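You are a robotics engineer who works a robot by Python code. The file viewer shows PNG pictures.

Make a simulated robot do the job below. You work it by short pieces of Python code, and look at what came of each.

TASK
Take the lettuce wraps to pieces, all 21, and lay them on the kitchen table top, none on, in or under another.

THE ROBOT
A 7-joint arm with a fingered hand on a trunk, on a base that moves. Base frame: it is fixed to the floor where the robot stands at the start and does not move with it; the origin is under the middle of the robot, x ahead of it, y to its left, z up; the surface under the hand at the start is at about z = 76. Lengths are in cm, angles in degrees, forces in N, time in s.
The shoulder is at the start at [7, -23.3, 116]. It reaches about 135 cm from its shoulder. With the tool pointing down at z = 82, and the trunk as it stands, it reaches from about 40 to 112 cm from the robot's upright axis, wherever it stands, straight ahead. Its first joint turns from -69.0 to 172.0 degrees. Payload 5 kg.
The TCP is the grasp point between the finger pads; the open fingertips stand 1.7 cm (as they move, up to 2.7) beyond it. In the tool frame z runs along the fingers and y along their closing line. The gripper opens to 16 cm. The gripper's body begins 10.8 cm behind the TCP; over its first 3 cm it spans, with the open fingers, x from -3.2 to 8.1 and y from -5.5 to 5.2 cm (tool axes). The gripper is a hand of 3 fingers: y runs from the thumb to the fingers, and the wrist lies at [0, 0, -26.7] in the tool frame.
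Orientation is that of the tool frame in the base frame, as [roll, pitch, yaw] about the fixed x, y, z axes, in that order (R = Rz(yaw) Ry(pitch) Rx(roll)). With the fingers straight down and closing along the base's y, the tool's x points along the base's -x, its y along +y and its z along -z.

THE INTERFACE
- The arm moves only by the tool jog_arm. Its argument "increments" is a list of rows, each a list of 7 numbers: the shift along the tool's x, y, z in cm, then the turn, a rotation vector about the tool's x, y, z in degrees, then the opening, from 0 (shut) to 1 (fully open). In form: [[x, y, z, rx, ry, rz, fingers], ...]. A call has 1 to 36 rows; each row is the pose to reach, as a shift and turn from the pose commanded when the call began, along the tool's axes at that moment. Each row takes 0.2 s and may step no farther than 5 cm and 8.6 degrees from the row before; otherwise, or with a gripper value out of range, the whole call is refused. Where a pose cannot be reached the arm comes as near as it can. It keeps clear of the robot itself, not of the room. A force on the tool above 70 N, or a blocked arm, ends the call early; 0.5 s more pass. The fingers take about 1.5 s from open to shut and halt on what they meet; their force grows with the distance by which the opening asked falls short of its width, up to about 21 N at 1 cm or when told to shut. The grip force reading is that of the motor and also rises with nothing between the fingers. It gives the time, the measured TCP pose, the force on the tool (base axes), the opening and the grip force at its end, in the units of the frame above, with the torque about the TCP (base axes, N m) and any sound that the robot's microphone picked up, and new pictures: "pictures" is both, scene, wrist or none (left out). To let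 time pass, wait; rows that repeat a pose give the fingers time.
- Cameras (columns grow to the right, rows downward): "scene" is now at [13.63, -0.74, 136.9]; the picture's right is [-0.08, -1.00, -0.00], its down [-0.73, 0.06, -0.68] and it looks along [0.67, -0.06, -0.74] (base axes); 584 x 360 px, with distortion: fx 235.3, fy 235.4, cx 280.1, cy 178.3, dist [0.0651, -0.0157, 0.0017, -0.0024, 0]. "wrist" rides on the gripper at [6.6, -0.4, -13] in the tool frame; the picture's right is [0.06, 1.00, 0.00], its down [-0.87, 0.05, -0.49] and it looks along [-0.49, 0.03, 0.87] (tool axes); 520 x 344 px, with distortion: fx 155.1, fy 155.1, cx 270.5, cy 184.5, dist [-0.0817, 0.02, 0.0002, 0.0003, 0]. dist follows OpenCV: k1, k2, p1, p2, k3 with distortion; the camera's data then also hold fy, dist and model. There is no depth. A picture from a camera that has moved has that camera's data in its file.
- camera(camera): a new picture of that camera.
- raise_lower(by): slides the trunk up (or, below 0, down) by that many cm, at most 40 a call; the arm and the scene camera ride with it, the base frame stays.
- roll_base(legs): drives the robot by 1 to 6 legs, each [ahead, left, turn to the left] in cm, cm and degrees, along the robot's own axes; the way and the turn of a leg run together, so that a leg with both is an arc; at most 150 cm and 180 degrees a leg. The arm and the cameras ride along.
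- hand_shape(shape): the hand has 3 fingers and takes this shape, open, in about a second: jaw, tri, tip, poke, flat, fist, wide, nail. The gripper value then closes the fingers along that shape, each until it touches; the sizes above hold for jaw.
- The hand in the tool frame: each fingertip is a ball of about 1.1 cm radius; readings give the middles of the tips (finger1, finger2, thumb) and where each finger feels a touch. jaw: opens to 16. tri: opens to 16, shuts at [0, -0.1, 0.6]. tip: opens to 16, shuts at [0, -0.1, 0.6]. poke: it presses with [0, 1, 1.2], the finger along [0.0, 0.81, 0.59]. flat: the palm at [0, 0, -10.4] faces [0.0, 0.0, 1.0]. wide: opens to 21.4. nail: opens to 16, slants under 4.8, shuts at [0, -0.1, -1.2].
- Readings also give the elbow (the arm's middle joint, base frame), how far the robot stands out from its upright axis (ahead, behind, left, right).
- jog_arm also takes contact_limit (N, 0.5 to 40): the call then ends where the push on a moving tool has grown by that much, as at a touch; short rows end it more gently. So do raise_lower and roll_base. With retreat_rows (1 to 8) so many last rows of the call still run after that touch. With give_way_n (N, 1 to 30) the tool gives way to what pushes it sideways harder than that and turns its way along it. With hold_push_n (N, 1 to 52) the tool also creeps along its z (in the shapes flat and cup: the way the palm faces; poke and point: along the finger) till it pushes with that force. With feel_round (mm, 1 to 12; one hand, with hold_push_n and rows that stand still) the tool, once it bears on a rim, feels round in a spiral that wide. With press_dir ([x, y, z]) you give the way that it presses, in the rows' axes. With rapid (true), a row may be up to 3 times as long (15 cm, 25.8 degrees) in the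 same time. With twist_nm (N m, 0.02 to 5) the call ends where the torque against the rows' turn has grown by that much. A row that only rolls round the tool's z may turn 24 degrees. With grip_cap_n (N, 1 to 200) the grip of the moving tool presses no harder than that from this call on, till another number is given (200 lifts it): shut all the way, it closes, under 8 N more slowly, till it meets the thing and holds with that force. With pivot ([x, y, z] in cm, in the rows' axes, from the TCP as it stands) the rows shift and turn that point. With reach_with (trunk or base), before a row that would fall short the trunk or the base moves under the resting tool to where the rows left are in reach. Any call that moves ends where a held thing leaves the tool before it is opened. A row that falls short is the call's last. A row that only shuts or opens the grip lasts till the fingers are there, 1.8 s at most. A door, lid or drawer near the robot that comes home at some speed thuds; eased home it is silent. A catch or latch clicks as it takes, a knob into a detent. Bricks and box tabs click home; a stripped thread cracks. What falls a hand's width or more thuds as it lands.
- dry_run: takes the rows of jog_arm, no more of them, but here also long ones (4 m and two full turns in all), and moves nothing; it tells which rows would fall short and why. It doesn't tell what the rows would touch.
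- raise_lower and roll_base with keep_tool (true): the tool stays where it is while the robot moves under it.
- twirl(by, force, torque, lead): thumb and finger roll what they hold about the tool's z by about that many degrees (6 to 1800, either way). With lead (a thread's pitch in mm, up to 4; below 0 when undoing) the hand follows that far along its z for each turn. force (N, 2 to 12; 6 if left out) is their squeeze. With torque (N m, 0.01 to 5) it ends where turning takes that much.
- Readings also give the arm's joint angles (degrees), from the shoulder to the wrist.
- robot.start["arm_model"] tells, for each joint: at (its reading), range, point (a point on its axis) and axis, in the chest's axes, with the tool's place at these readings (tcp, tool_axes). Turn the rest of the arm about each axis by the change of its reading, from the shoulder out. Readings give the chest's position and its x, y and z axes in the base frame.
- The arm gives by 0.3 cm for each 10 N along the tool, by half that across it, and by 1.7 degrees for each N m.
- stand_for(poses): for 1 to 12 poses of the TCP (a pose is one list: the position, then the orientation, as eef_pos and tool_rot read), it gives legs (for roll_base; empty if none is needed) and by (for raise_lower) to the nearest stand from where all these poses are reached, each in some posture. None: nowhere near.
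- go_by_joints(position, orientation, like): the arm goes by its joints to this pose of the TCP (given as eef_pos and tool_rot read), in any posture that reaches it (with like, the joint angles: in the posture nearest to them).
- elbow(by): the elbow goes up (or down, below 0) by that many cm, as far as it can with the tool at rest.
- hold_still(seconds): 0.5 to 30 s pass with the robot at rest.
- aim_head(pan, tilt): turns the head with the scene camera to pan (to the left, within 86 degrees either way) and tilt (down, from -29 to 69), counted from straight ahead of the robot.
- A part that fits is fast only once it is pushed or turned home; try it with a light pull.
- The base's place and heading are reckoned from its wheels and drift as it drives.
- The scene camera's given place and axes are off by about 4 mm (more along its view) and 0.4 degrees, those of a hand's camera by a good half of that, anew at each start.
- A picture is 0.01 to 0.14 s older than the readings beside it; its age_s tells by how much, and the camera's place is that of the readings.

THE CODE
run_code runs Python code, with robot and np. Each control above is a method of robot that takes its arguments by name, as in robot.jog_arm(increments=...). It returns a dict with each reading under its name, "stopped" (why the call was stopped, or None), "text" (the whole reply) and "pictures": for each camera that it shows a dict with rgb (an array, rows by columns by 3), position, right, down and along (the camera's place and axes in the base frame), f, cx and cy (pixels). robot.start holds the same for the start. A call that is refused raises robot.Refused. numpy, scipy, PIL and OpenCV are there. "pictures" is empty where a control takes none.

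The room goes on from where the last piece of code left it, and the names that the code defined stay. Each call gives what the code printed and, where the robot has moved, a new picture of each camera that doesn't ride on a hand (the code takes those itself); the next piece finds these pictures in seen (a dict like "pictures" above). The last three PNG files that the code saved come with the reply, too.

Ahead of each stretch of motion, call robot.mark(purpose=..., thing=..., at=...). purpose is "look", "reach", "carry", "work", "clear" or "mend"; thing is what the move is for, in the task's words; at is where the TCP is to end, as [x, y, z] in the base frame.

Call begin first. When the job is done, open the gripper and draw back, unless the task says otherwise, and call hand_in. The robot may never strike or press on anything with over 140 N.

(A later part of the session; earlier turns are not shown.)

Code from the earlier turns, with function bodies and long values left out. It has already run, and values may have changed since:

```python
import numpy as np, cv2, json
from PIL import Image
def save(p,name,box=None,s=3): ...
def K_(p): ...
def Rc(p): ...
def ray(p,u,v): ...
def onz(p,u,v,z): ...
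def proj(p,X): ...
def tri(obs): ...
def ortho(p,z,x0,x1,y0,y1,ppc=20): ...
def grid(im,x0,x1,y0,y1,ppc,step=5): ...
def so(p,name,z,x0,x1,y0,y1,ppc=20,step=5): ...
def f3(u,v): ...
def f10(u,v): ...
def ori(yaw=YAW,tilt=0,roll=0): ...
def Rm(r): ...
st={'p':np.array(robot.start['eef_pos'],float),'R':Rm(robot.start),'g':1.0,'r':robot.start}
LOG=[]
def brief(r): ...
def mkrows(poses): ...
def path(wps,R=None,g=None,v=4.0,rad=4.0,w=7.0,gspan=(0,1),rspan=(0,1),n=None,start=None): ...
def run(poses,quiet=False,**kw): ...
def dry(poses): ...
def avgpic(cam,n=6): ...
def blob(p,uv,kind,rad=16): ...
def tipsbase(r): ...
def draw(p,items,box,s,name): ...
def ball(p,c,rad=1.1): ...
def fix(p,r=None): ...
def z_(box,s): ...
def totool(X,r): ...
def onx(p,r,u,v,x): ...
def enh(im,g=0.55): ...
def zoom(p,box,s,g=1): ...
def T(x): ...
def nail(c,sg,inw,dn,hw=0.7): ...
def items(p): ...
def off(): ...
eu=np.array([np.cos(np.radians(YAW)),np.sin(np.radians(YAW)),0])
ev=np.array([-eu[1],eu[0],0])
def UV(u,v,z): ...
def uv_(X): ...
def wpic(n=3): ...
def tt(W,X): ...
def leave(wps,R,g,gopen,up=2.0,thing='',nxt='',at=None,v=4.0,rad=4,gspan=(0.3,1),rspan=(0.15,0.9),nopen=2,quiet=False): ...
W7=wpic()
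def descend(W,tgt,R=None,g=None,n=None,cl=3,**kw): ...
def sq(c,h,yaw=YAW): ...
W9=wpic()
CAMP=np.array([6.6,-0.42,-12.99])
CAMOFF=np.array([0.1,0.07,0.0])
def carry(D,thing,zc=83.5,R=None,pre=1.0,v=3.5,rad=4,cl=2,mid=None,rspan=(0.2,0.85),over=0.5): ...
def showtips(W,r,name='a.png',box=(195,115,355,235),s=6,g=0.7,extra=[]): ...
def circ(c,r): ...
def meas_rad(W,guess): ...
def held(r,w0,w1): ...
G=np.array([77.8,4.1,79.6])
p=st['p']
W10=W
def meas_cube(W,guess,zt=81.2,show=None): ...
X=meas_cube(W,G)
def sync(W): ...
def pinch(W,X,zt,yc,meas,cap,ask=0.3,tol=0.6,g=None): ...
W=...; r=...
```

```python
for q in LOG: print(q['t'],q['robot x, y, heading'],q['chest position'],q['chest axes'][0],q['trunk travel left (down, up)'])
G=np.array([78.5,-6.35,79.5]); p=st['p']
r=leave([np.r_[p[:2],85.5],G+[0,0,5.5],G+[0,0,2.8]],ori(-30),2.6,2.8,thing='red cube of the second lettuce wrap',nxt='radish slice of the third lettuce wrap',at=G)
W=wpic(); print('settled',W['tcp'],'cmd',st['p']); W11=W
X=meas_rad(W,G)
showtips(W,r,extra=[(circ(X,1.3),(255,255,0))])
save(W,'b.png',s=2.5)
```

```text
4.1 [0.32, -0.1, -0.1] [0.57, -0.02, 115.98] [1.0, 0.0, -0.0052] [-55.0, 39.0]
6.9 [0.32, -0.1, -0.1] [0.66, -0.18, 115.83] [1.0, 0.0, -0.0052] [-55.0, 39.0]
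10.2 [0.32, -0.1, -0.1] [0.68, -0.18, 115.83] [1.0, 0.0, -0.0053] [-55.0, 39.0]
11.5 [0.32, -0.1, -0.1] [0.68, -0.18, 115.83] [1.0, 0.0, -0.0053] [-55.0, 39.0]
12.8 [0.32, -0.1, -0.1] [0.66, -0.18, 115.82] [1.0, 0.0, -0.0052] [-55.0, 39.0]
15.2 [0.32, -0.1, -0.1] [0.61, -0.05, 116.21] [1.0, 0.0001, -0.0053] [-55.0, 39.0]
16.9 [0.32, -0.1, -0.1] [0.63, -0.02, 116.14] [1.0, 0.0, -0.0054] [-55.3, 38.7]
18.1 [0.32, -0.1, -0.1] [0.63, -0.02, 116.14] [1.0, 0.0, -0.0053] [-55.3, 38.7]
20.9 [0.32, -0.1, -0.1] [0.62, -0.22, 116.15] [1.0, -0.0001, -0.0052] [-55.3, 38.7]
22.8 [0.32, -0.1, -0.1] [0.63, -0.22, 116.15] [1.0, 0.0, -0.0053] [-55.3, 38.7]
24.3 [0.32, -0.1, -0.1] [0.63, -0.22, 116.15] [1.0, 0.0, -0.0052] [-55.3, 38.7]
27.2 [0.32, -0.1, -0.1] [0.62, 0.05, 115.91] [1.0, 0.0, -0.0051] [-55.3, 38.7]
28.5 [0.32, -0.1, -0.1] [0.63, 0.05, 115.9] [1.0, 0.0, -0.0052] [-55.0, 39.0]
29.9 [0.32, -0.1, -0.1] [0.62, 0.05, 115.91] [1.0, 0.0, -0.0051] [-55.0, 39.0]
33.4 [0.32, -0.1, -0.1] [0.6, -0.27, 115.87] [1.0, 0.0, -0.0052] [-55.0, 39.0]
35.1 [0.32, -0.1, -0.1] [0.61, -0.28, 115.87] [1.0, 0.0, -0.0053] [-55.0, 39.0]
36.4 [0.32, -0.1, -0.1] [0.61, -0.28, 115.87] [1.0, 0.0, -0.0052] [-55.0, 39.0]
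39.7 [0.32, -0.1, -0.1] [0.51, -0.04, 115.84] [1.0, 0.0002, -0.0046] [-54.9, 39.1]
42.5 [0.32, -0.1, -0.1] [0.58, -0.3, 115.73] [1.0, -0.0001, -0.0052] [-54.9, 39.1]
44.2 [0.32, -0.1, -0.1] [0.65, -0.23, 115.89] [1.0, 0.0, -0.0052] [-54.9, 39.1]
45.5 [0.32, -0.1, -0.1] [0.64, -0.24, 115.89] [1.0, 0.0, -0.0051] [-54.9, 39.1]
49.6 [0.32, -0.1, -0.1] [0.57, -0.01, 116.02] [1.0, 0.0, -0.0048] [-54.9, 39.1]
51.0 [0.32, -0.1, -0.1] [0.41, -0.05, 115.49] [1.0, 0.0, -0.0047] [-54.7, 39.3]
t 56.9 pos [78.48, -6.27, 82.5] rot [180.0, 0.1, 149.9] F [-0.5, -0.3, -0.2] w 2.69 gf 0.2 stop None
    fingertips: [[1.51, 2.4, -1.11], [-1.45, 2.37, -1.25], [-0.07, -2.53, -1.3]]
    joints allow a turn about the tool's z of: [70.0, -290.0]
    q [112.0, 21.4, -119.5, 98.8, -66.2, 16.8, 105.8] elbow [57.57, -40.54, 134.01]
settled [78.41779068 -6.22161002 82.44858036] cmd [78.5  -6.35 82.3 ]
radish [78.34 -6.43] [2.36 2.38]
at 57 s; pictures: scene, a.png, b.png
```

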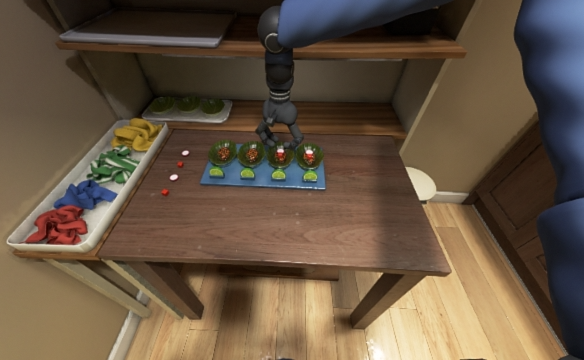

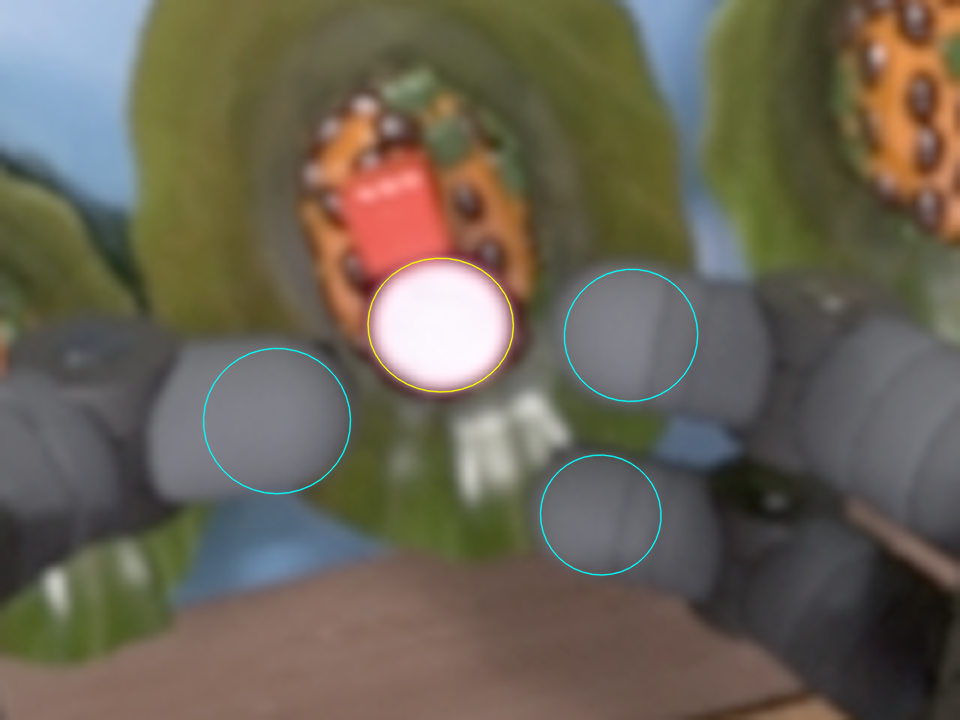

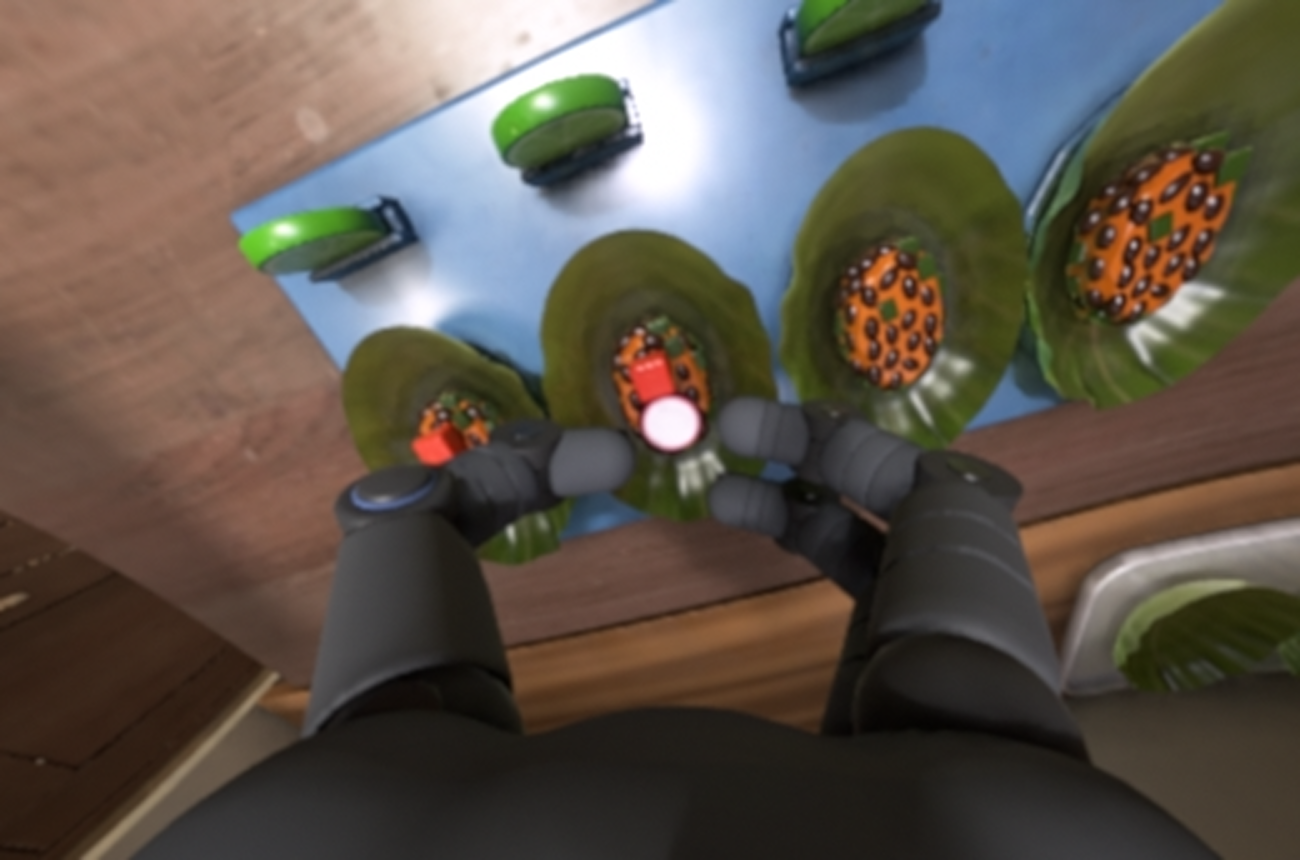

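```python
def rad_down(X):
    tgt=np.r_[X[:2],79.7]-0.12*st['R'][:,1]
    r=run(path([tgt],None,2.6/16,n=4),contact_limit=2.5)
    W2=wpic(2); X2=meas_rad(W2,X)
    e=X2-0.12*st['R'][:,1]-W2['tcp']; e[2]=0; print('error left',np.round(e,2),'z',W2['tcp'][2])
    assert r['stopped'] is None and np.linalg.norm(e)<0.6
    P=st['p']+e; R=st['R']
    return run([(P,R,2.1/16),(P-[0,0,.15],R,2.1/16),(P-[0,0,.3],R,2.1/16),(P-[0,0,.45],R,2.1/16),(P-[0,0,.6],R,2.1/16)],contact_limit=1.5)
r=rad_down(X)
W=wpic(2); print(W['tcp']); X=meas_rad(W,X); print(tt(W,X))
showtips(W,r,extra=[(circ(X,1.3),(255,255,0))],s=8)
```

```text
t 58.4 pos [78.11, -6.6, 79.76] rot [180.0, 0.0, 149.9] F [1.5, -0.1, -0.2] w 2.69 gf 0.1 stop None
    fingertips: [[1.51, 2.4, -1.11], [-1.45, 2.37, -1.25], [-0.07, -2.53, -1.3]]
    joints allow a turn about the tool's z of: [70.0, -290.0]
    q [110.4, 21.4, -120.4, 99.1, -64.8, 14.9, 106.1] elbow [57.58, -41.03, 132.53]
radish [78.33 -6.53] [2.32 2.35]
error left [ 0.17 -0.07  0.  ] z 79.86024192261094
t 60.1 pos [78.23, -6.34, 79.44] rot [180.0, 0.1, 149.9] F [0.0, 0.1, -0.6] w 2.11 gf 2.9 stop stopped in row 5: the force on the tool changed by as much as was asked; the commanded pose now lies on the row's line, as far along as the tool got
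    fingertips: [[1.46, 1.96, -1.22], [-1.51, 1.99, -1.22], [0.03, -2.22, -1.4]]
    joints allow a turn about the tool's z of: [70.0, -290.0]
    stopped in row 5: the force on the tool changed by as much as was asked; the commanded pose now lies on the row's line, as far along as the tool got
    q [109.9, 21.3, -120.4, 98.8, -64.8, 14.6, 105.9] elbow [58.18, -40.6, 132.12]
[78.30926626 -6.46282566 79.46851956]
radish [78.46 -6.45] [2.34 2.37]
[-0.12171833  0.08967355 -0.68146481]
at 60 s; pictures: scene, a.png
```

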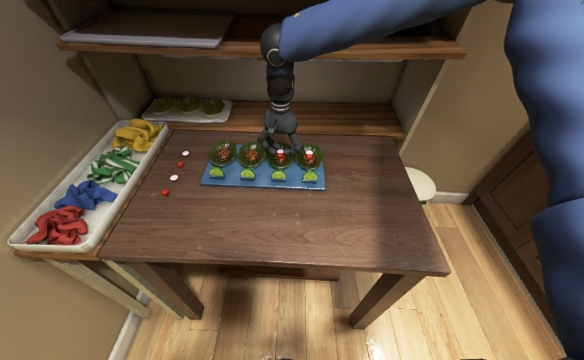

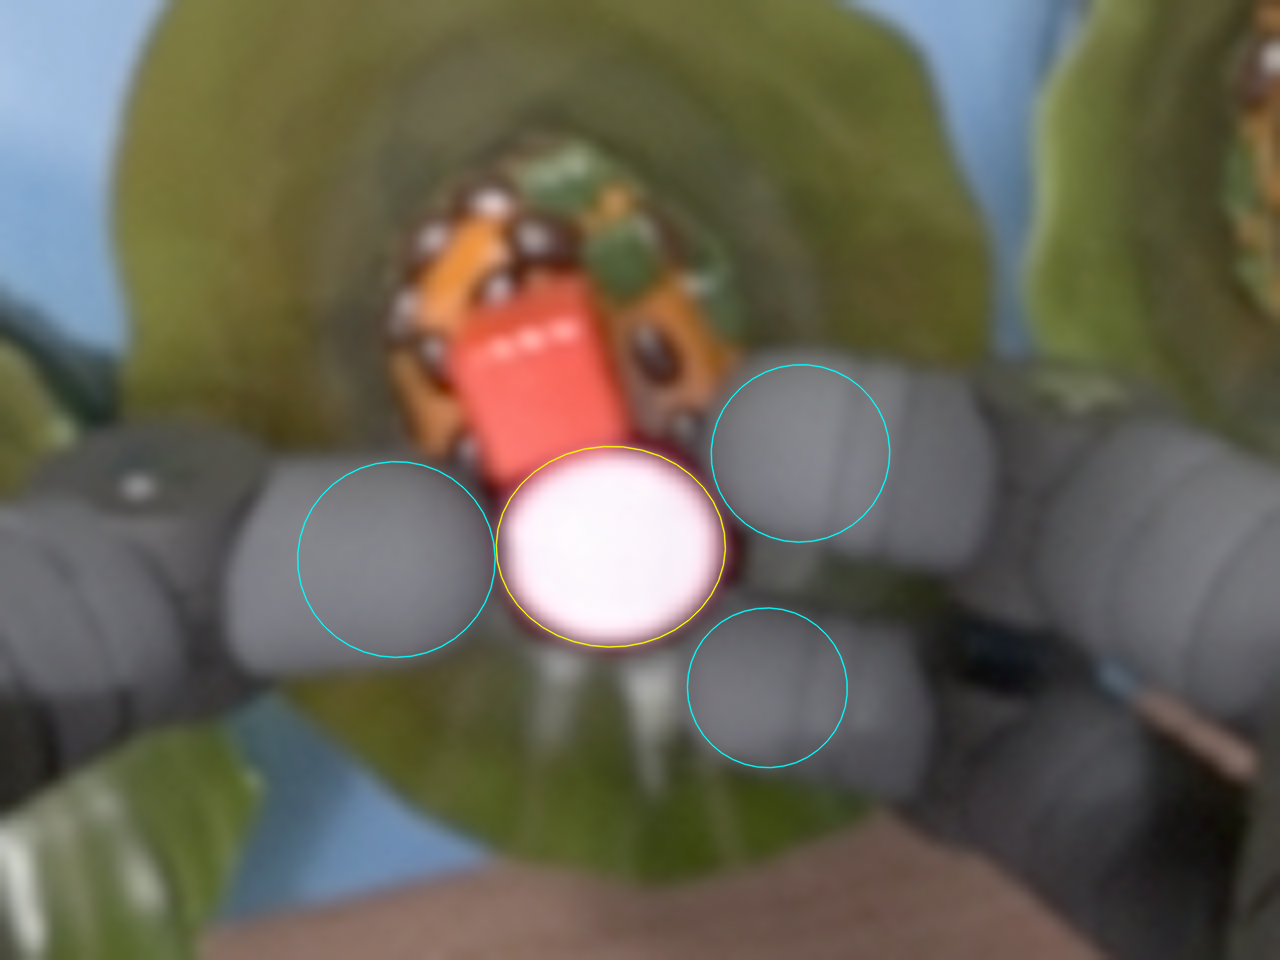

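```python
P,R=st['p'],st['R']
r=run([(P,R,0.3/16)]*2,grip_cap_n=4)
W=wpic(2); showtips(W,r,s=7)
```

```text
t 60.9 pos [78.24, -6.32, 79.44] rot [180.0, 0.1, 149.9] F [1.3, -0.7, 1.4] w 1.51 gf 3.0 stop None
    mean force: [0.3, -0.13, 1.72]
    fingertips: [[1.57, 1.61, -1.24], [-1.49, 1.96, -1.18], [0.07, -2.01, -1.26]]
    touch: [[0.87, 0.88, -0.61], [-0.9, 1.19, -0.25], [-0.01, -1.12, -0.82]]
    joints allow a turn about the tool's z of: [70.0, -290.0]
    q [109.9, 21.3, -120.4, 98.8, -64.8, 14.6, 105.9] elbow [58.13, -40.74, 131.9]
at 61 s; pictures: scene, a.png
```

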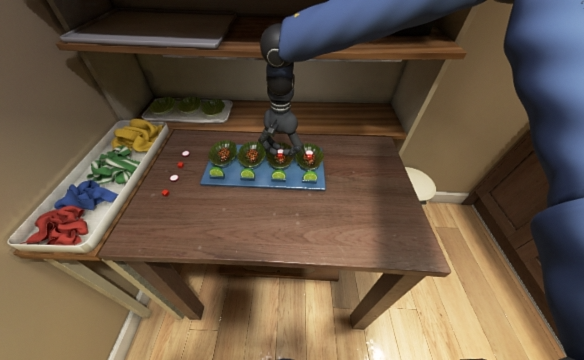

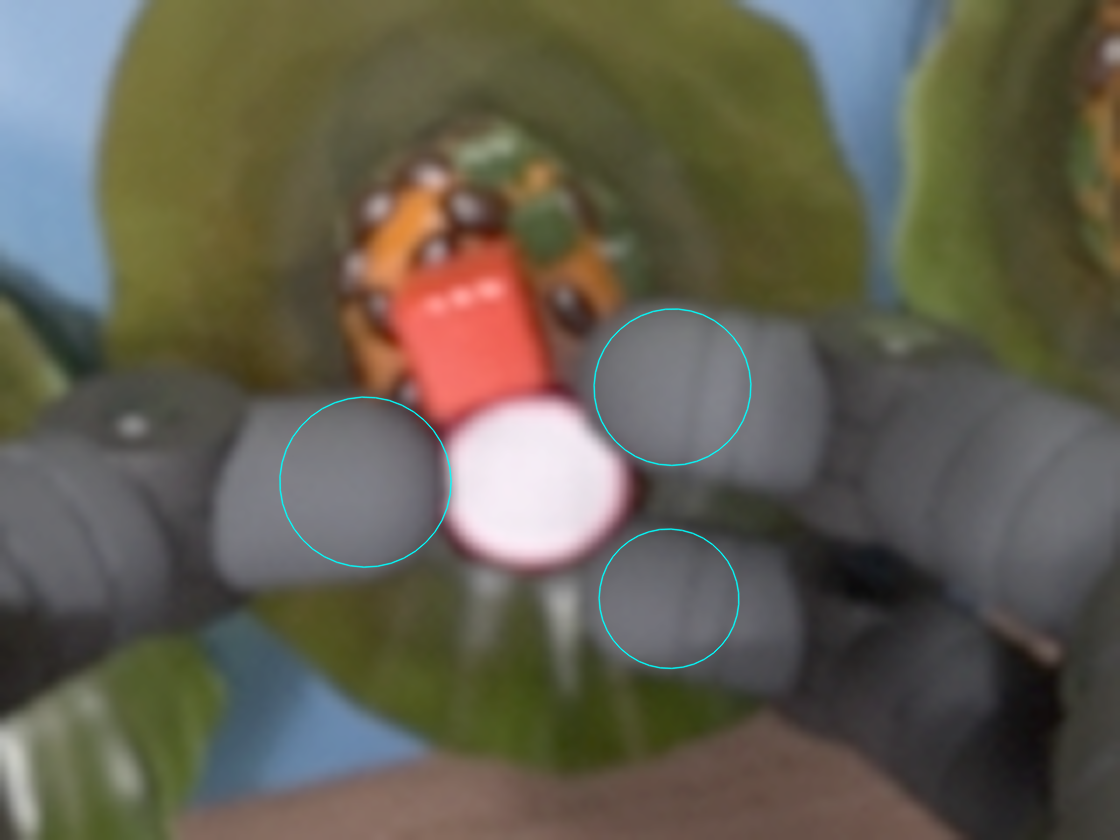

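```python
robot.mark(purpose='carry',thing='radish slice of the third lettuce wrap',at=list(UV(80,-21,76.0)))
P,R=st['p'],st['R']
r=run([(P+[0,0,d],R,0.3/16) for d in (0.1,0.2,0.35,0.6,1.0)])
W=wpic(2); showtips(W,r,s=7)
```

```text
t 62.5 pos [78.36, -6.58, 80.26] rot [180.0, 0.1, 149.9] F [0.3, 0.5, 0.5] w 1.49 gf 3.3 stop None
    fingertips: [[1.57, 1.61, -1.24], [-1.46, 1.94, -1.13], [0.02, -2.05, -1.28]]
    touch: [[0.96, 0.99, -0.49], [-0.9, 1.24, -0.35], [-0.07, -1.08, -0.79]]
    joints allow a turn about the tool's z of: [70.0, -290.0]
    q [110.4, 21.6, -120.0, 99.0, -65.3, 15.1, 105.9] elbow [57.57, -41.09, 132.82]
at 63 s; pictures: scene, a.png
```

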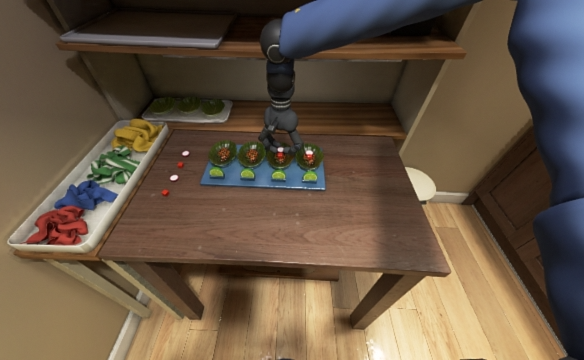

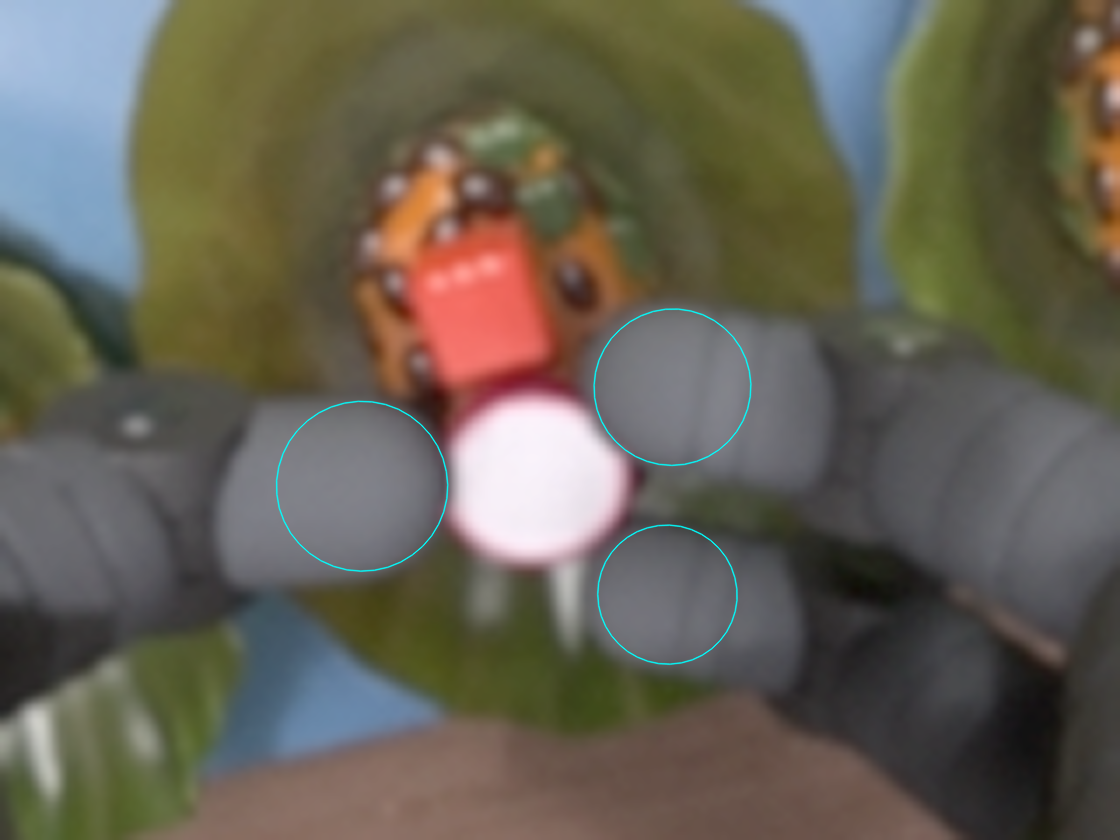

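```python
r=carry(UV(80,-21,75.85),'radish slice of the third lettuce wrap',zc=84.2,v=3.0)
W=wpic(2); showtips(W,r,'b.png',s=5)
```

```text
t 66.1 pos [76.52, -31.04, 76.61] rot [180.0, 0.3, 149.9] F [0.7, 0.6, -0.3] w 1.49 gf 2.7 stop None
    fingertips: [[1.57, 1.61, -1.24], [-1.46, 1.94, -1.13], [0.02, -2.05, -1.28]]
    touch: [[0.9, 1.07, -0.53], [-0.89, 1.17, -0.31], [0.05, -1.05, -0.83]]
    joints allow a turn about the tool's z of: [90.0, -260.0]
    q [111.5, 42.5, -126.0, 103.4, -66.1, 9.9, 88.3] elbow [48.41, -59.0, 129.37]
t 67.4 pos [76.69, -31.3, 75.9] rot [179.9, 0.4, 149.9] F [-0.1, -0.8, 0.1] w 1.5 gf 2.9 stop stopped in row 4: the force on the tool changed by as much as was asked; the commanded pose now lies on the row's line, as far along as the tool got
    fingertips: [[1.57, 1.61, -1.24], [-1.57, 1.94, -1.23], [0.02, -2.05, -1.28]]
    touch: [[0.89, 0.9, -0.5], [-1.04, 1.25, -0.24], [-0.11, -1.08, -0.86]]
    joints allow a turn about the tool's z of: [90.0, -260.0]
    stopped in row 4: the force on the tool changed by as much as was asked; the commanded pose now lies on the row's line, as far along as the tool got
    q [110.8, 42.5, -125.9, 103.1, -65.9, 9.3, 88.0] elbow [48.23, -59.18, 128.91]
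at 67 s; pictures: scene, b.png
```

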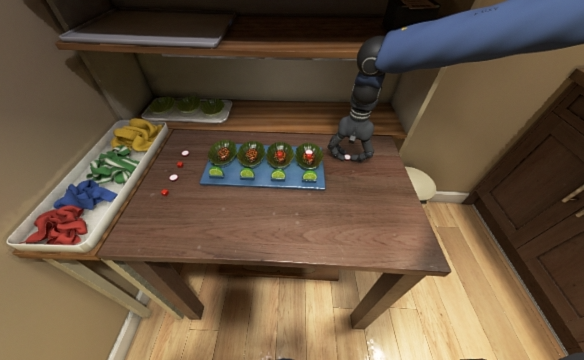

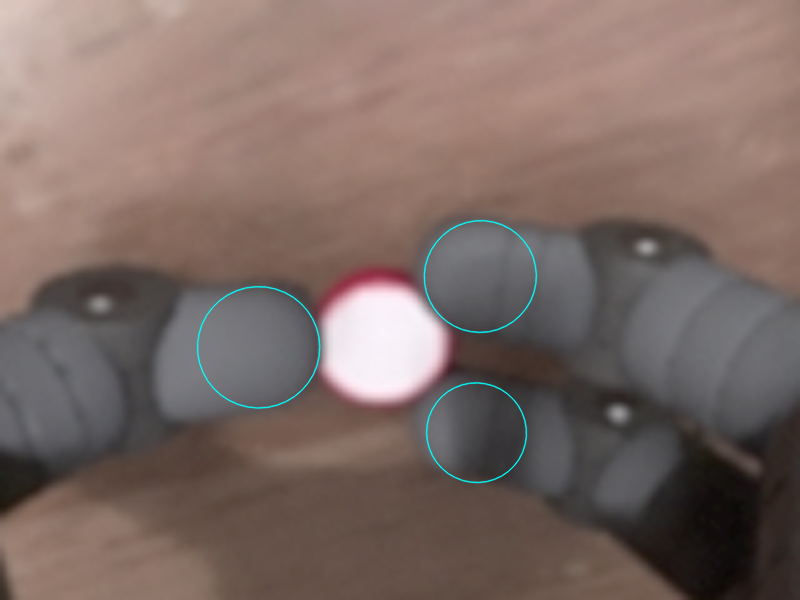

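```python
def ntouch(r): return sum(1 for t in (r.get('touch') or []) if isinstance(t,(list,tuple,np.ndarray)))
print(repr(st['r'].get('touch')))
def cube_pick(W,X):
    tgt=np.r_[X[:2],79.55]
    r=run(path([tgt],None,n=4),contact_limit=2.5)
    W2=wpic(2); X2=meas_cube(W2,X)
    e=X2-W2['tcp']; e[2]=0; print('error left',np.round(e,2),'z',W2['tcp'][2])
    assert np.linalg.norm(e)<0.6
    P=st['p']+e; R=st['R']
    return run([(P,R,2.3/16),(P,R,2.0/16),(P,R,0.2/16),(P,R,0.2/16)],grip_cap_n=3)
G=np.array([76.15,-6.15,79.55]); p=st['p']
r=leave([np.r_[p[:2],84.5],G+[0,0,5],G+[0,0,3]],ori(),2.6,2.8,thing='radish slice of the third lettuce wrap',nxt='red cube of the third lettuce wrap',at=G)
W=wpic(); print('settled',W['tcp'],'cmd',st['p']); W12=W
X=meas_cube(W,G)
showtips(W,r,extra=[(sq(X,0.8),(255,255,0))],s=5)
r=cube_pick(W,X)
W=wpic(2); showtips(W,r,'b.png',s=5)
```

```text
[[0.89, 0.9, -0.5], [-1.04, 1.25, -0.24], [-0.11, -1.08, -0.86]]
t 71.6 pos [76.27, -6.1, 82.6] rot [-179.8, -0.3, 172.6] F [0.2, 0.1, 0.2] w 2.69 gf 0.2 stop None
    fingertips: [[1.51, 2.44, -1.21], [-1.45, 2.36, -1.24], [-0.04, -2.54, -1.25]]
    joints allow a turn about the tool's z of: [90.0, -260.0]
    q [111.7, 22.4, -117.8, 101.8, -67.5, 15.8, 84.8] elbow [57.05, -41.7, 133.5]
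settled [76.30195136 -6.05468479 82.68455839] cmd [76.15 -6.15 82.55]
cube [76.09 -6.09 81.2 ] width 1.61 len 1.95
t 73.2 pos [76.25, -6.02, 79.55] rot [-179.9, -0.3, 172.6] F [-0.4, 0.3, -0.2] w 2.69 gf 0.1 stop None
    fingertips: [[1.51, 2.44, -1.21], [-1.45, 2.36, -1.24], [-0.04, -2.54, -1.25]]
    joints allow a turn about the tool's z of: [90.0, -260.0]
    q [110.0, 22.1, -119.0, 101.6, -65.8, 13.9, 85.1] elbow [57.79, -41.36, 131.71]
cube [76.04 -6.06 81.2 ] width 1.55 len 1.96
error left [-0.2  -0.12  0.  ] z 79.65869418516122
t 75.5 pos [75.98, -6.04, 79.54] rot [-179.9, -0.3, 172.6] F [0.3, 0.8, 0.7] w 0.87 gf 0.1 stop None
    mean force: [0.22, 0.3, 0.08]
    fingertips: [[1.49, 0.89, -1.18], [-1.42, 1.6, -1.25], [-0.04, -1.93, -1.34]]
    joints allow a turn about the tool's z of: [90.0, -260.0]
    q [110.0, 22.2, -119.0, 102.0, -65.8, 13.8, 85.2] elbow [57.51, -41.43, 131.84]
at 75 s; pictures: scene, a.png, b.png
```

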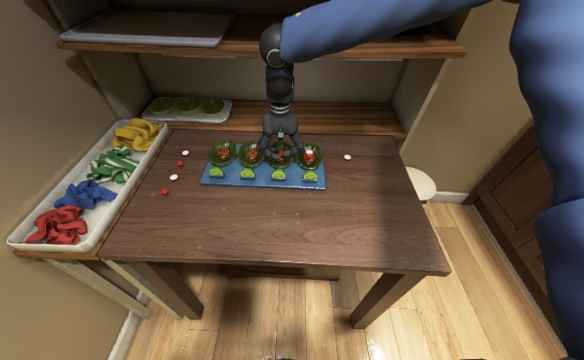

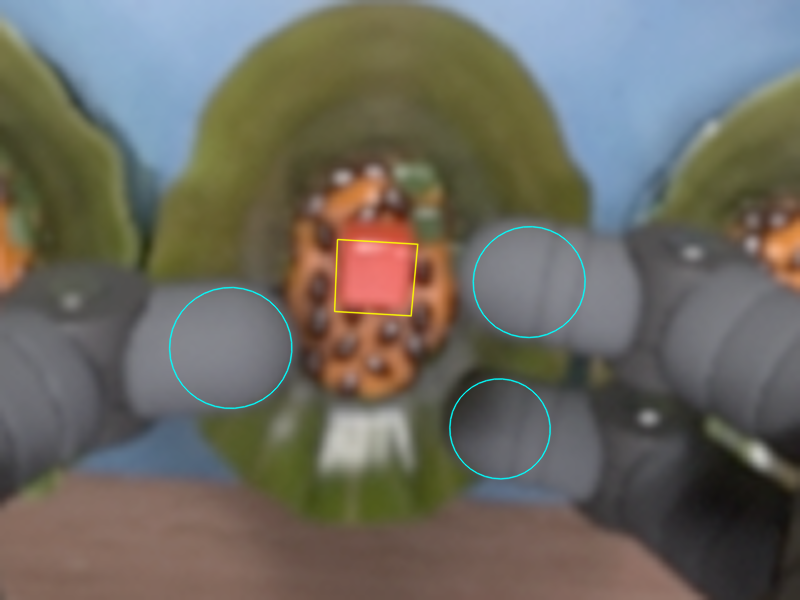

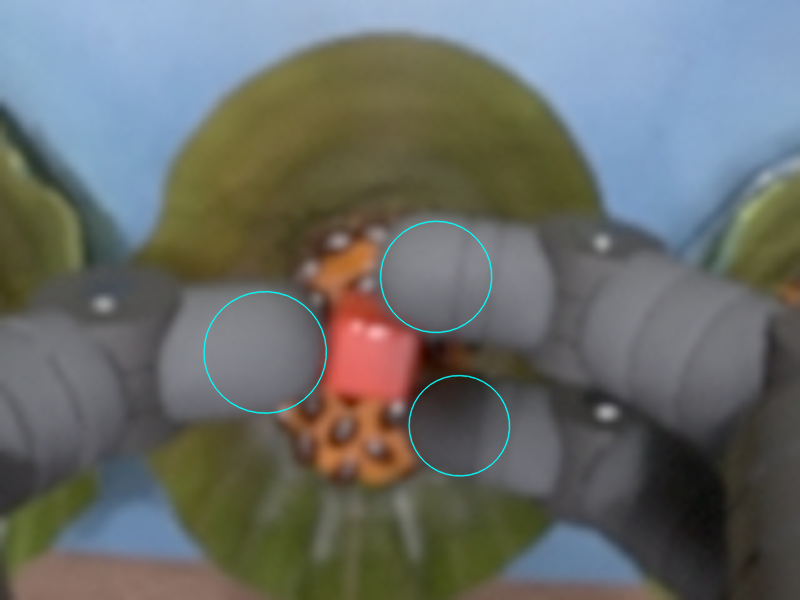

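```python
W=wpic(4); X=meas_cube(W,X); print('now',tt(W,X))
Wc=dict(W9); raw=W9['position']-W9['Rt']@np.array([0.08,0.15,0]); Wc['tcp']=raw-W9['Rt']@CAMP; Wc['position']=raw+W9['Rt']@CAMOFF
Xc=meas_cube(Wc,[79.3,14.28]); print('clean',tt(Wc,Xc))
Image.fromarray(np.hstack([zoom(P,(230,150,310,225),9,0.7) for P in (W9,W)])).save('a.png')
```

```text
cube [75.97 -6.22 81.2 ] width 1.47 len 1.96
now [ 0.00715501 -0.15958222 -1.56779572]
cube [79.02 14.25 81.2 ] width 1.4 len 1.89
clean [ 0.27371011 -0.02307892 -1.51432378]
at 75 s; pictures: a.png
```

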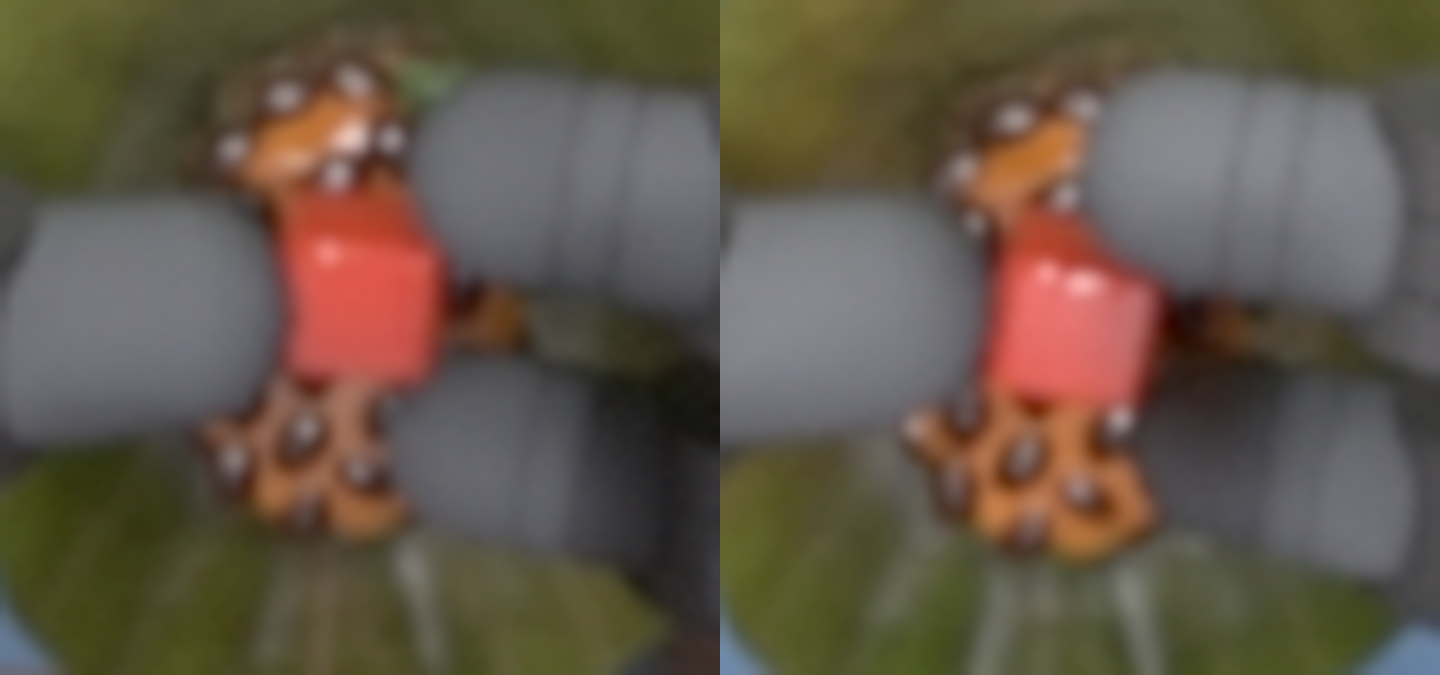

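```python
robot.mark(purpose='mend',thing='red cube of the third lettuce wrap',at=list(st['p']+0.27*eu))
P0,R_=st['p'].copy(),st['R']; P=P0+0.27*eu-0.08*ev; R=ori(-11)
r=run([(P0,R_,2.0/16),(P,R,2.0/16)],quiet=True)
W=wpic(2); X=meas_cube(W,X); print('now',tt(W,X))
r=run([(P,R,0.2/16)]*2,grip_cap_n=3)
W=wpic(2); showtips(W,r,'b.png',s=6)
```

```text
cube [76.08 -6.17 81.2 ] width 1.6 len 1.98
now [ 0.27252179  0.14845591 -1.68822504]
t 78.0 pos [76.32, -6.22, 79.34] rot [180.0, -0.4, 169.2] F [-0.2, -0.8, -0.5] w 1.02 gf 3.2 stop None
    mean force: [-0.13, 0.19, 0.07]
    fingertips: [[1.49, 1.42, -1.21], [-1.45, 1.58, -1.2], [-0.06, -1.76, -1.43]]
    touch: [[0.77, 0.86, -1.19], [-0.75, 0.91, -1.12], [-0.04, -0.65, -1.27]]
    joints allow a turn about the tool's z of: [90.0, -270.0]
    q [109.5, 22.5, -118.6, 101.5, -66.2, 13.6, 88.1] elbow [57.74, -41.7, 131.5]
at 78 s; pictures: scene, b.png
```

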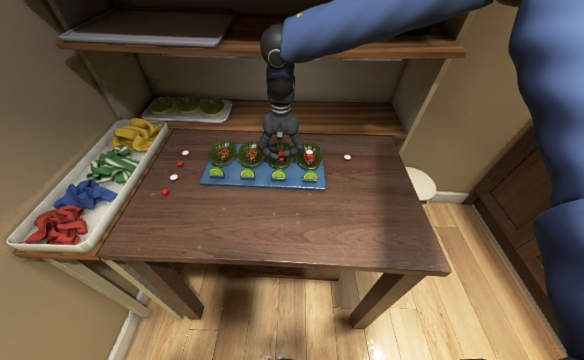

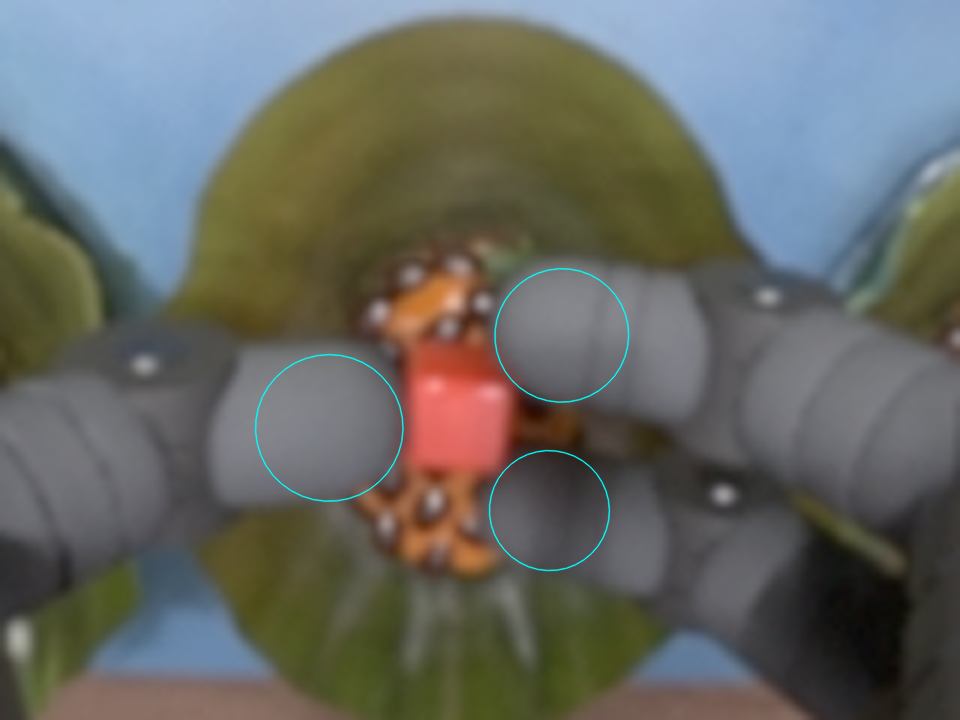

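```python
r=carry(UV(73.5,-21,75.9),'red cube of the third lettuce wrap',zc=84.5,v=3.2)
assert 'changed by' in (r['stopped'] or '') or r['stopped'] is None
G=np.array([77.0,-16.65,79.45]); p=st['p']
r=leave([np.r_[p[:2],84.5],G+[0,0,5.2],G+[0,0,2.9]],ori(-30),2.6,2.6,thing='red cube of the third lettuce wrap',nxt='radish slice of the fourth lettuce wrap',at=G)
W=wpic(); print('settled',W['tcp'],'cmd',st['p']); W13=W
X=meas_rad(W,G); save(W,'b.png',s=2.5)
r=rad_down(X)
W=wpic(2); print(W['tcp']); X=meas_rad(W,X); print(tt(W,X))
showtips(W,r,extra=[(circ(X,1.3),(255,255,0))],s=6)
```

```text
t 81.5 pos [70.4, -30.14, 76.82] rot [180.0, -0.4, 169.2] F [-0.8, 0.7, 0.4] w 1.01 gf 2.9 stop None
    fingertips: [[1.49, 1.42, -1.21], [-1.47, 1.53, -1.14], [0.03, -1.65, -1.34]]
    touch: [[0.75, 0.89, -1.2], [-0.79, 0.92, -1.18], [-0.02, -0.78, -1.33]]
    joints allow a turn about the tool's z of: [100.0, -250.0]
    q [113.2, 45.2, -126.5, 112.1, -66.2, 7.8, 74.1] elbow [46.43, -61.13, 129.9]
t 82.8 pos [70.38, -30.09, 75.86] rot [179.9, -0.2, 169.3] F [0.3, -0.3, 0.5] w 1.0 gf 2.9 stop stopped in row 4: the force on the tool changed by as much as was asked; the commanded pose now lies on the row's line, as far along as the tool got
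    fingertips: [[1.49, 1.42, -1.21], [-1.47, 1.53, -1.14], [0.03, -1.65, -1.34]]
    touch: [[0.83, 0.9, -1.21], [-0.78, 0.88, -1.23], [0.05, -0.74, -1.34]]
    joints allow a turn about the tool's z of: [100.0, -250.0]
    stopped in row 4: the force on the tool changed by as much as was asked; the commanded pose now lies on the row's line, as far along as the tool got
    q [112.3, 45.2, -126.3, 112.1, -65.9, 7.1, 74.2] elbow [46.18, -61.01, 129.25]
t 86.1 pos [76.73, -16.53, 82.46] rot [-179.6, 0.0, 149.8] F [0.1, 0.2, -0.5] w 2.57 gf 0.1 stop None
    fingertips: [[1.51, 2.34, -1.22], [-1.49, 2.38, -1.19], [-0.03, -2.44, -1.33]]
    joints allow a turn about the tool's z of: [70.0, -280.0]
    q [111.8, 31.6, -118.6, 103.5, -69.9, 13.8, 99.9] elbow [53.77, -49.84, 132.58]
settled [ 76.82218321 -16.69220938  82.5866519 ] cmd [ 77.   -16.65  82.35]
radish [ 76.88 -16.76] [2.34 2.38]
t 87.8 pos [76.69, -16.88, 79.67] rot [-179.9, 0.0, 149.7] F [-0.7, 0.0, -0.3] w 2.57 gf 0.1 stop None
    fingertips: [[1.51, 2.34, -1.22], [-1.49, 2.38, -1.19], [-0.03, -2.44, -1.33]]
    joints allow a turn about the tool's z of: [70.0, -280.0]
    q [110.2, 31.7, -119.8, 103.5, -68.2, 12.1, 99.8] elbow [54.1, -50.26, 130.96]
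radish [ 76.82 -16.57] [2.32 2.36]
error left [0.06 0.16 0.  ] z 79.69125865285584
t 89.3 pos [76.92, -16.69, 79.3] rot [-179.9, 0.0, 149.7] F [0.4, -0.3, -0.3] w 2.16 gf 0.0 stop stopped in row 5: the force on the tool changed by as much as was asked; the commanded pose now lies on the row's line, as far along as the tool got
    fingertips: [[1.5, 2.13, -1.18], [-1.53, 1.96, -1.24], [-0.03, -2.28, -1.25]]
    joints allow a turn about the tool's z of: [70.0, -280.0]
    stopped in row 5: the force on the tool changed by as much as was asked; the commanded pose now lies on the row's line, as far along as the tool got
    q [109.9, 31.4, -119.6, 103.2, -68.2, 11.9, 99.8] elbow [54.39, -49.98, 130.71]
[ 77.00896343 -16.58283288  79.42611701]
radish [ 77.06 -16.43] [2.34 2.36]
[ 0.02860665  0.15507119 -0.7242083 ]
at 89 s; pictures: scene, b.png, a.png
```

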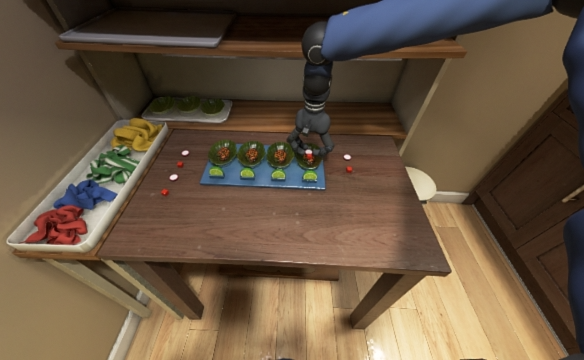

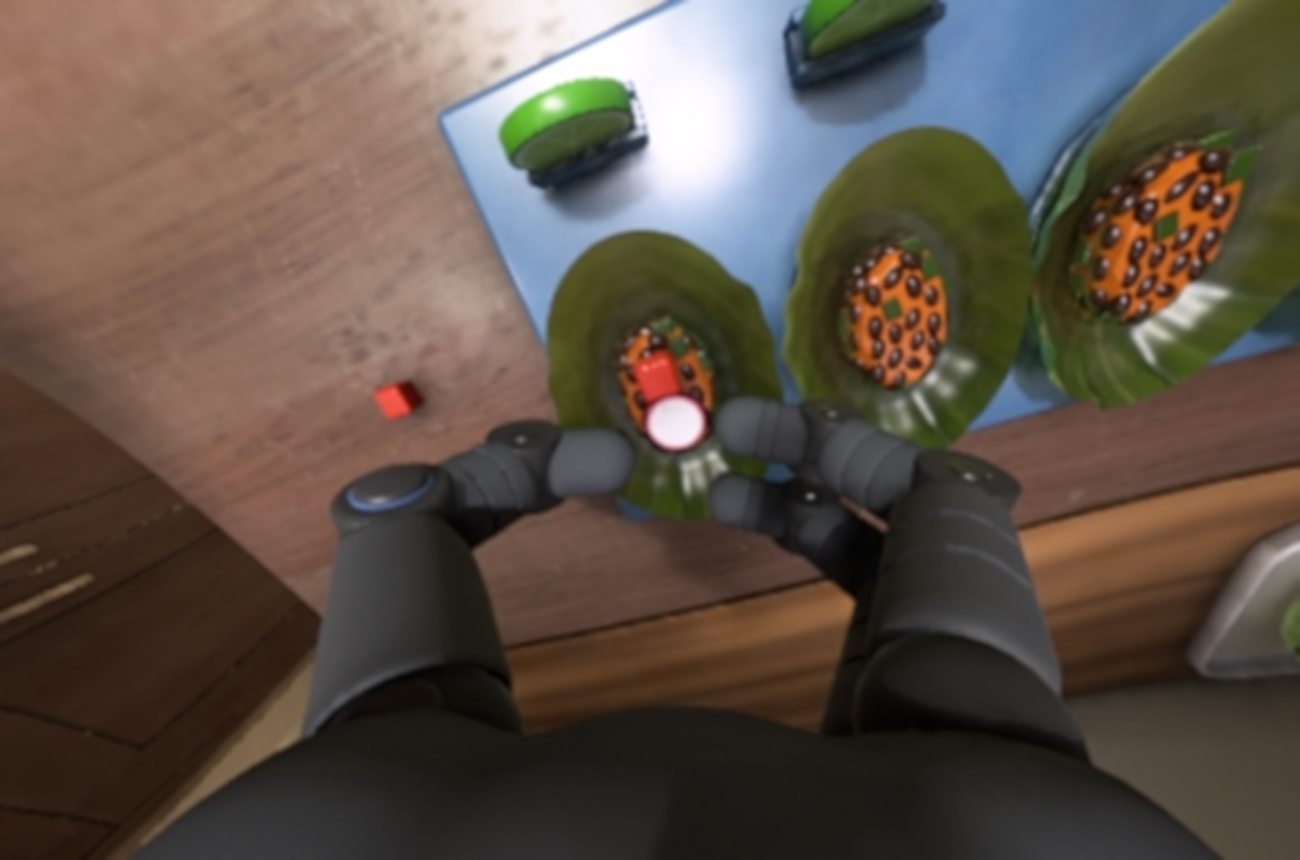

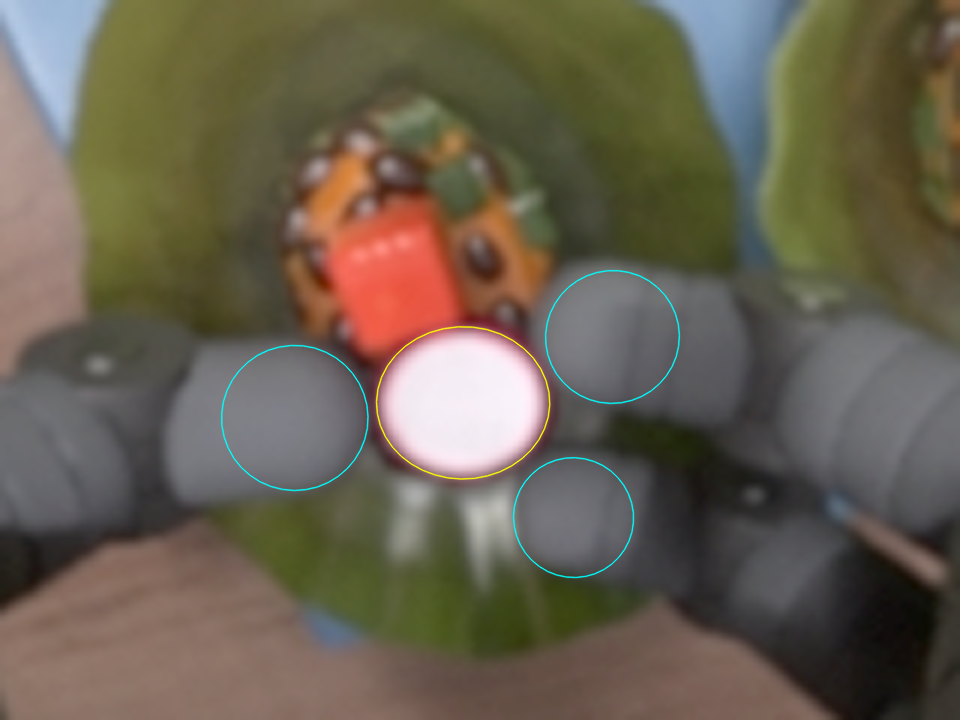

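```python
P,R=st['p'],st['R']
r=run([(P,R,0.3/16)]*2,grip_cap_n=4)
W=wpic(2); showtips(W,r,s=5)
if held(r,1.2,1.7) and ntouch(r)==3:
    r=carry(UV(67,-21,75.85),'radish slice of the fourth lettuce wrap',zc=84.5,v=3.0)
    W=wpic(2); showtips(W,r,'b.png',s=5)
```

```text
t 90.3 pos [76.93, -16.69, 79.34] rot [-179.9, 0.1, 149.7] F [0.7, -0.8, 1.9] w 1.51 gf 3.4 stop None
    mean force: [0.12, 0.43, 0.78]
    fingertips: [[1.52, 1.81, -1.16], [-1.44, 1.78, -1.1], [-0.04, -2.02, -1.26]]
    touch: [[0.91, 1.06, -0.26], [-0.96, 1.1, -0.28], [0.01, -1.06, -0.77]]
    joints allow a turn about the tool's z of: [70.0, -280.0]
    q [109.9, 31.4, -119.6, 103.2, -68.2, 11.9, 99.8] elbow [54.39, -49.98, 130.71]
t 93.2 pos [63.67, -29.35, 76.9] rot [-179.8, 0.0, 149.7] F [0.1, -0.1, -0.3] w 1.46 gf 3.2 stop None
    fingertips: [[1.52, 1.81, -1.16], [-1.44, 1.78, -1.1], [-0.04, -2.02, -1.26]]
    touch: [[0.91, 1.1, -0.25], [-0.9, 1.09, -0.34], [0.0, -1.11, -0.8]]
    joints allow a turn about the tool's z of: [70.0, -270.0]
    q [112.1, 49.0, -123.5, 121.6, -69.1, 3.6, 99.2] elbow [44.11, -63.57, 128.39]
t 94.6 pos [63.62, -29.44, 75.86] rot [-179.9, 0.0, 149.7] F [-0.5, 0.0, 0.2] w 1.47 gf 4.1 stop stopped in row 4: the force on the tool changed by as much as was asked; the commanded pose now lies on the row's line, as far along as the tool got
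    fingertips: [[1.52, 1.81, -1.16], [-1.44, 1.78, -1.1], [-0.04, -2.02, -1.26]]
    touch: [[0.88, 1.14, -0.37], [-0.94, 1.22, -0.26], [-0.01, -1.13, -0.78]]
    joints allow a turn about the tool's z of: [70.0, -270.0]
    stopped in row 4: the force on the tool changed by as much as was asked; the commanded pose now lies on the row's line, as far along as the tool got
    q [111.2, 49.1, -123.5, 121.4, -68.8, 2.7, 98.9] elbow [44.26, -63.4, 127.84]
at 95 s; pictures: scene, a.png, b.png
```

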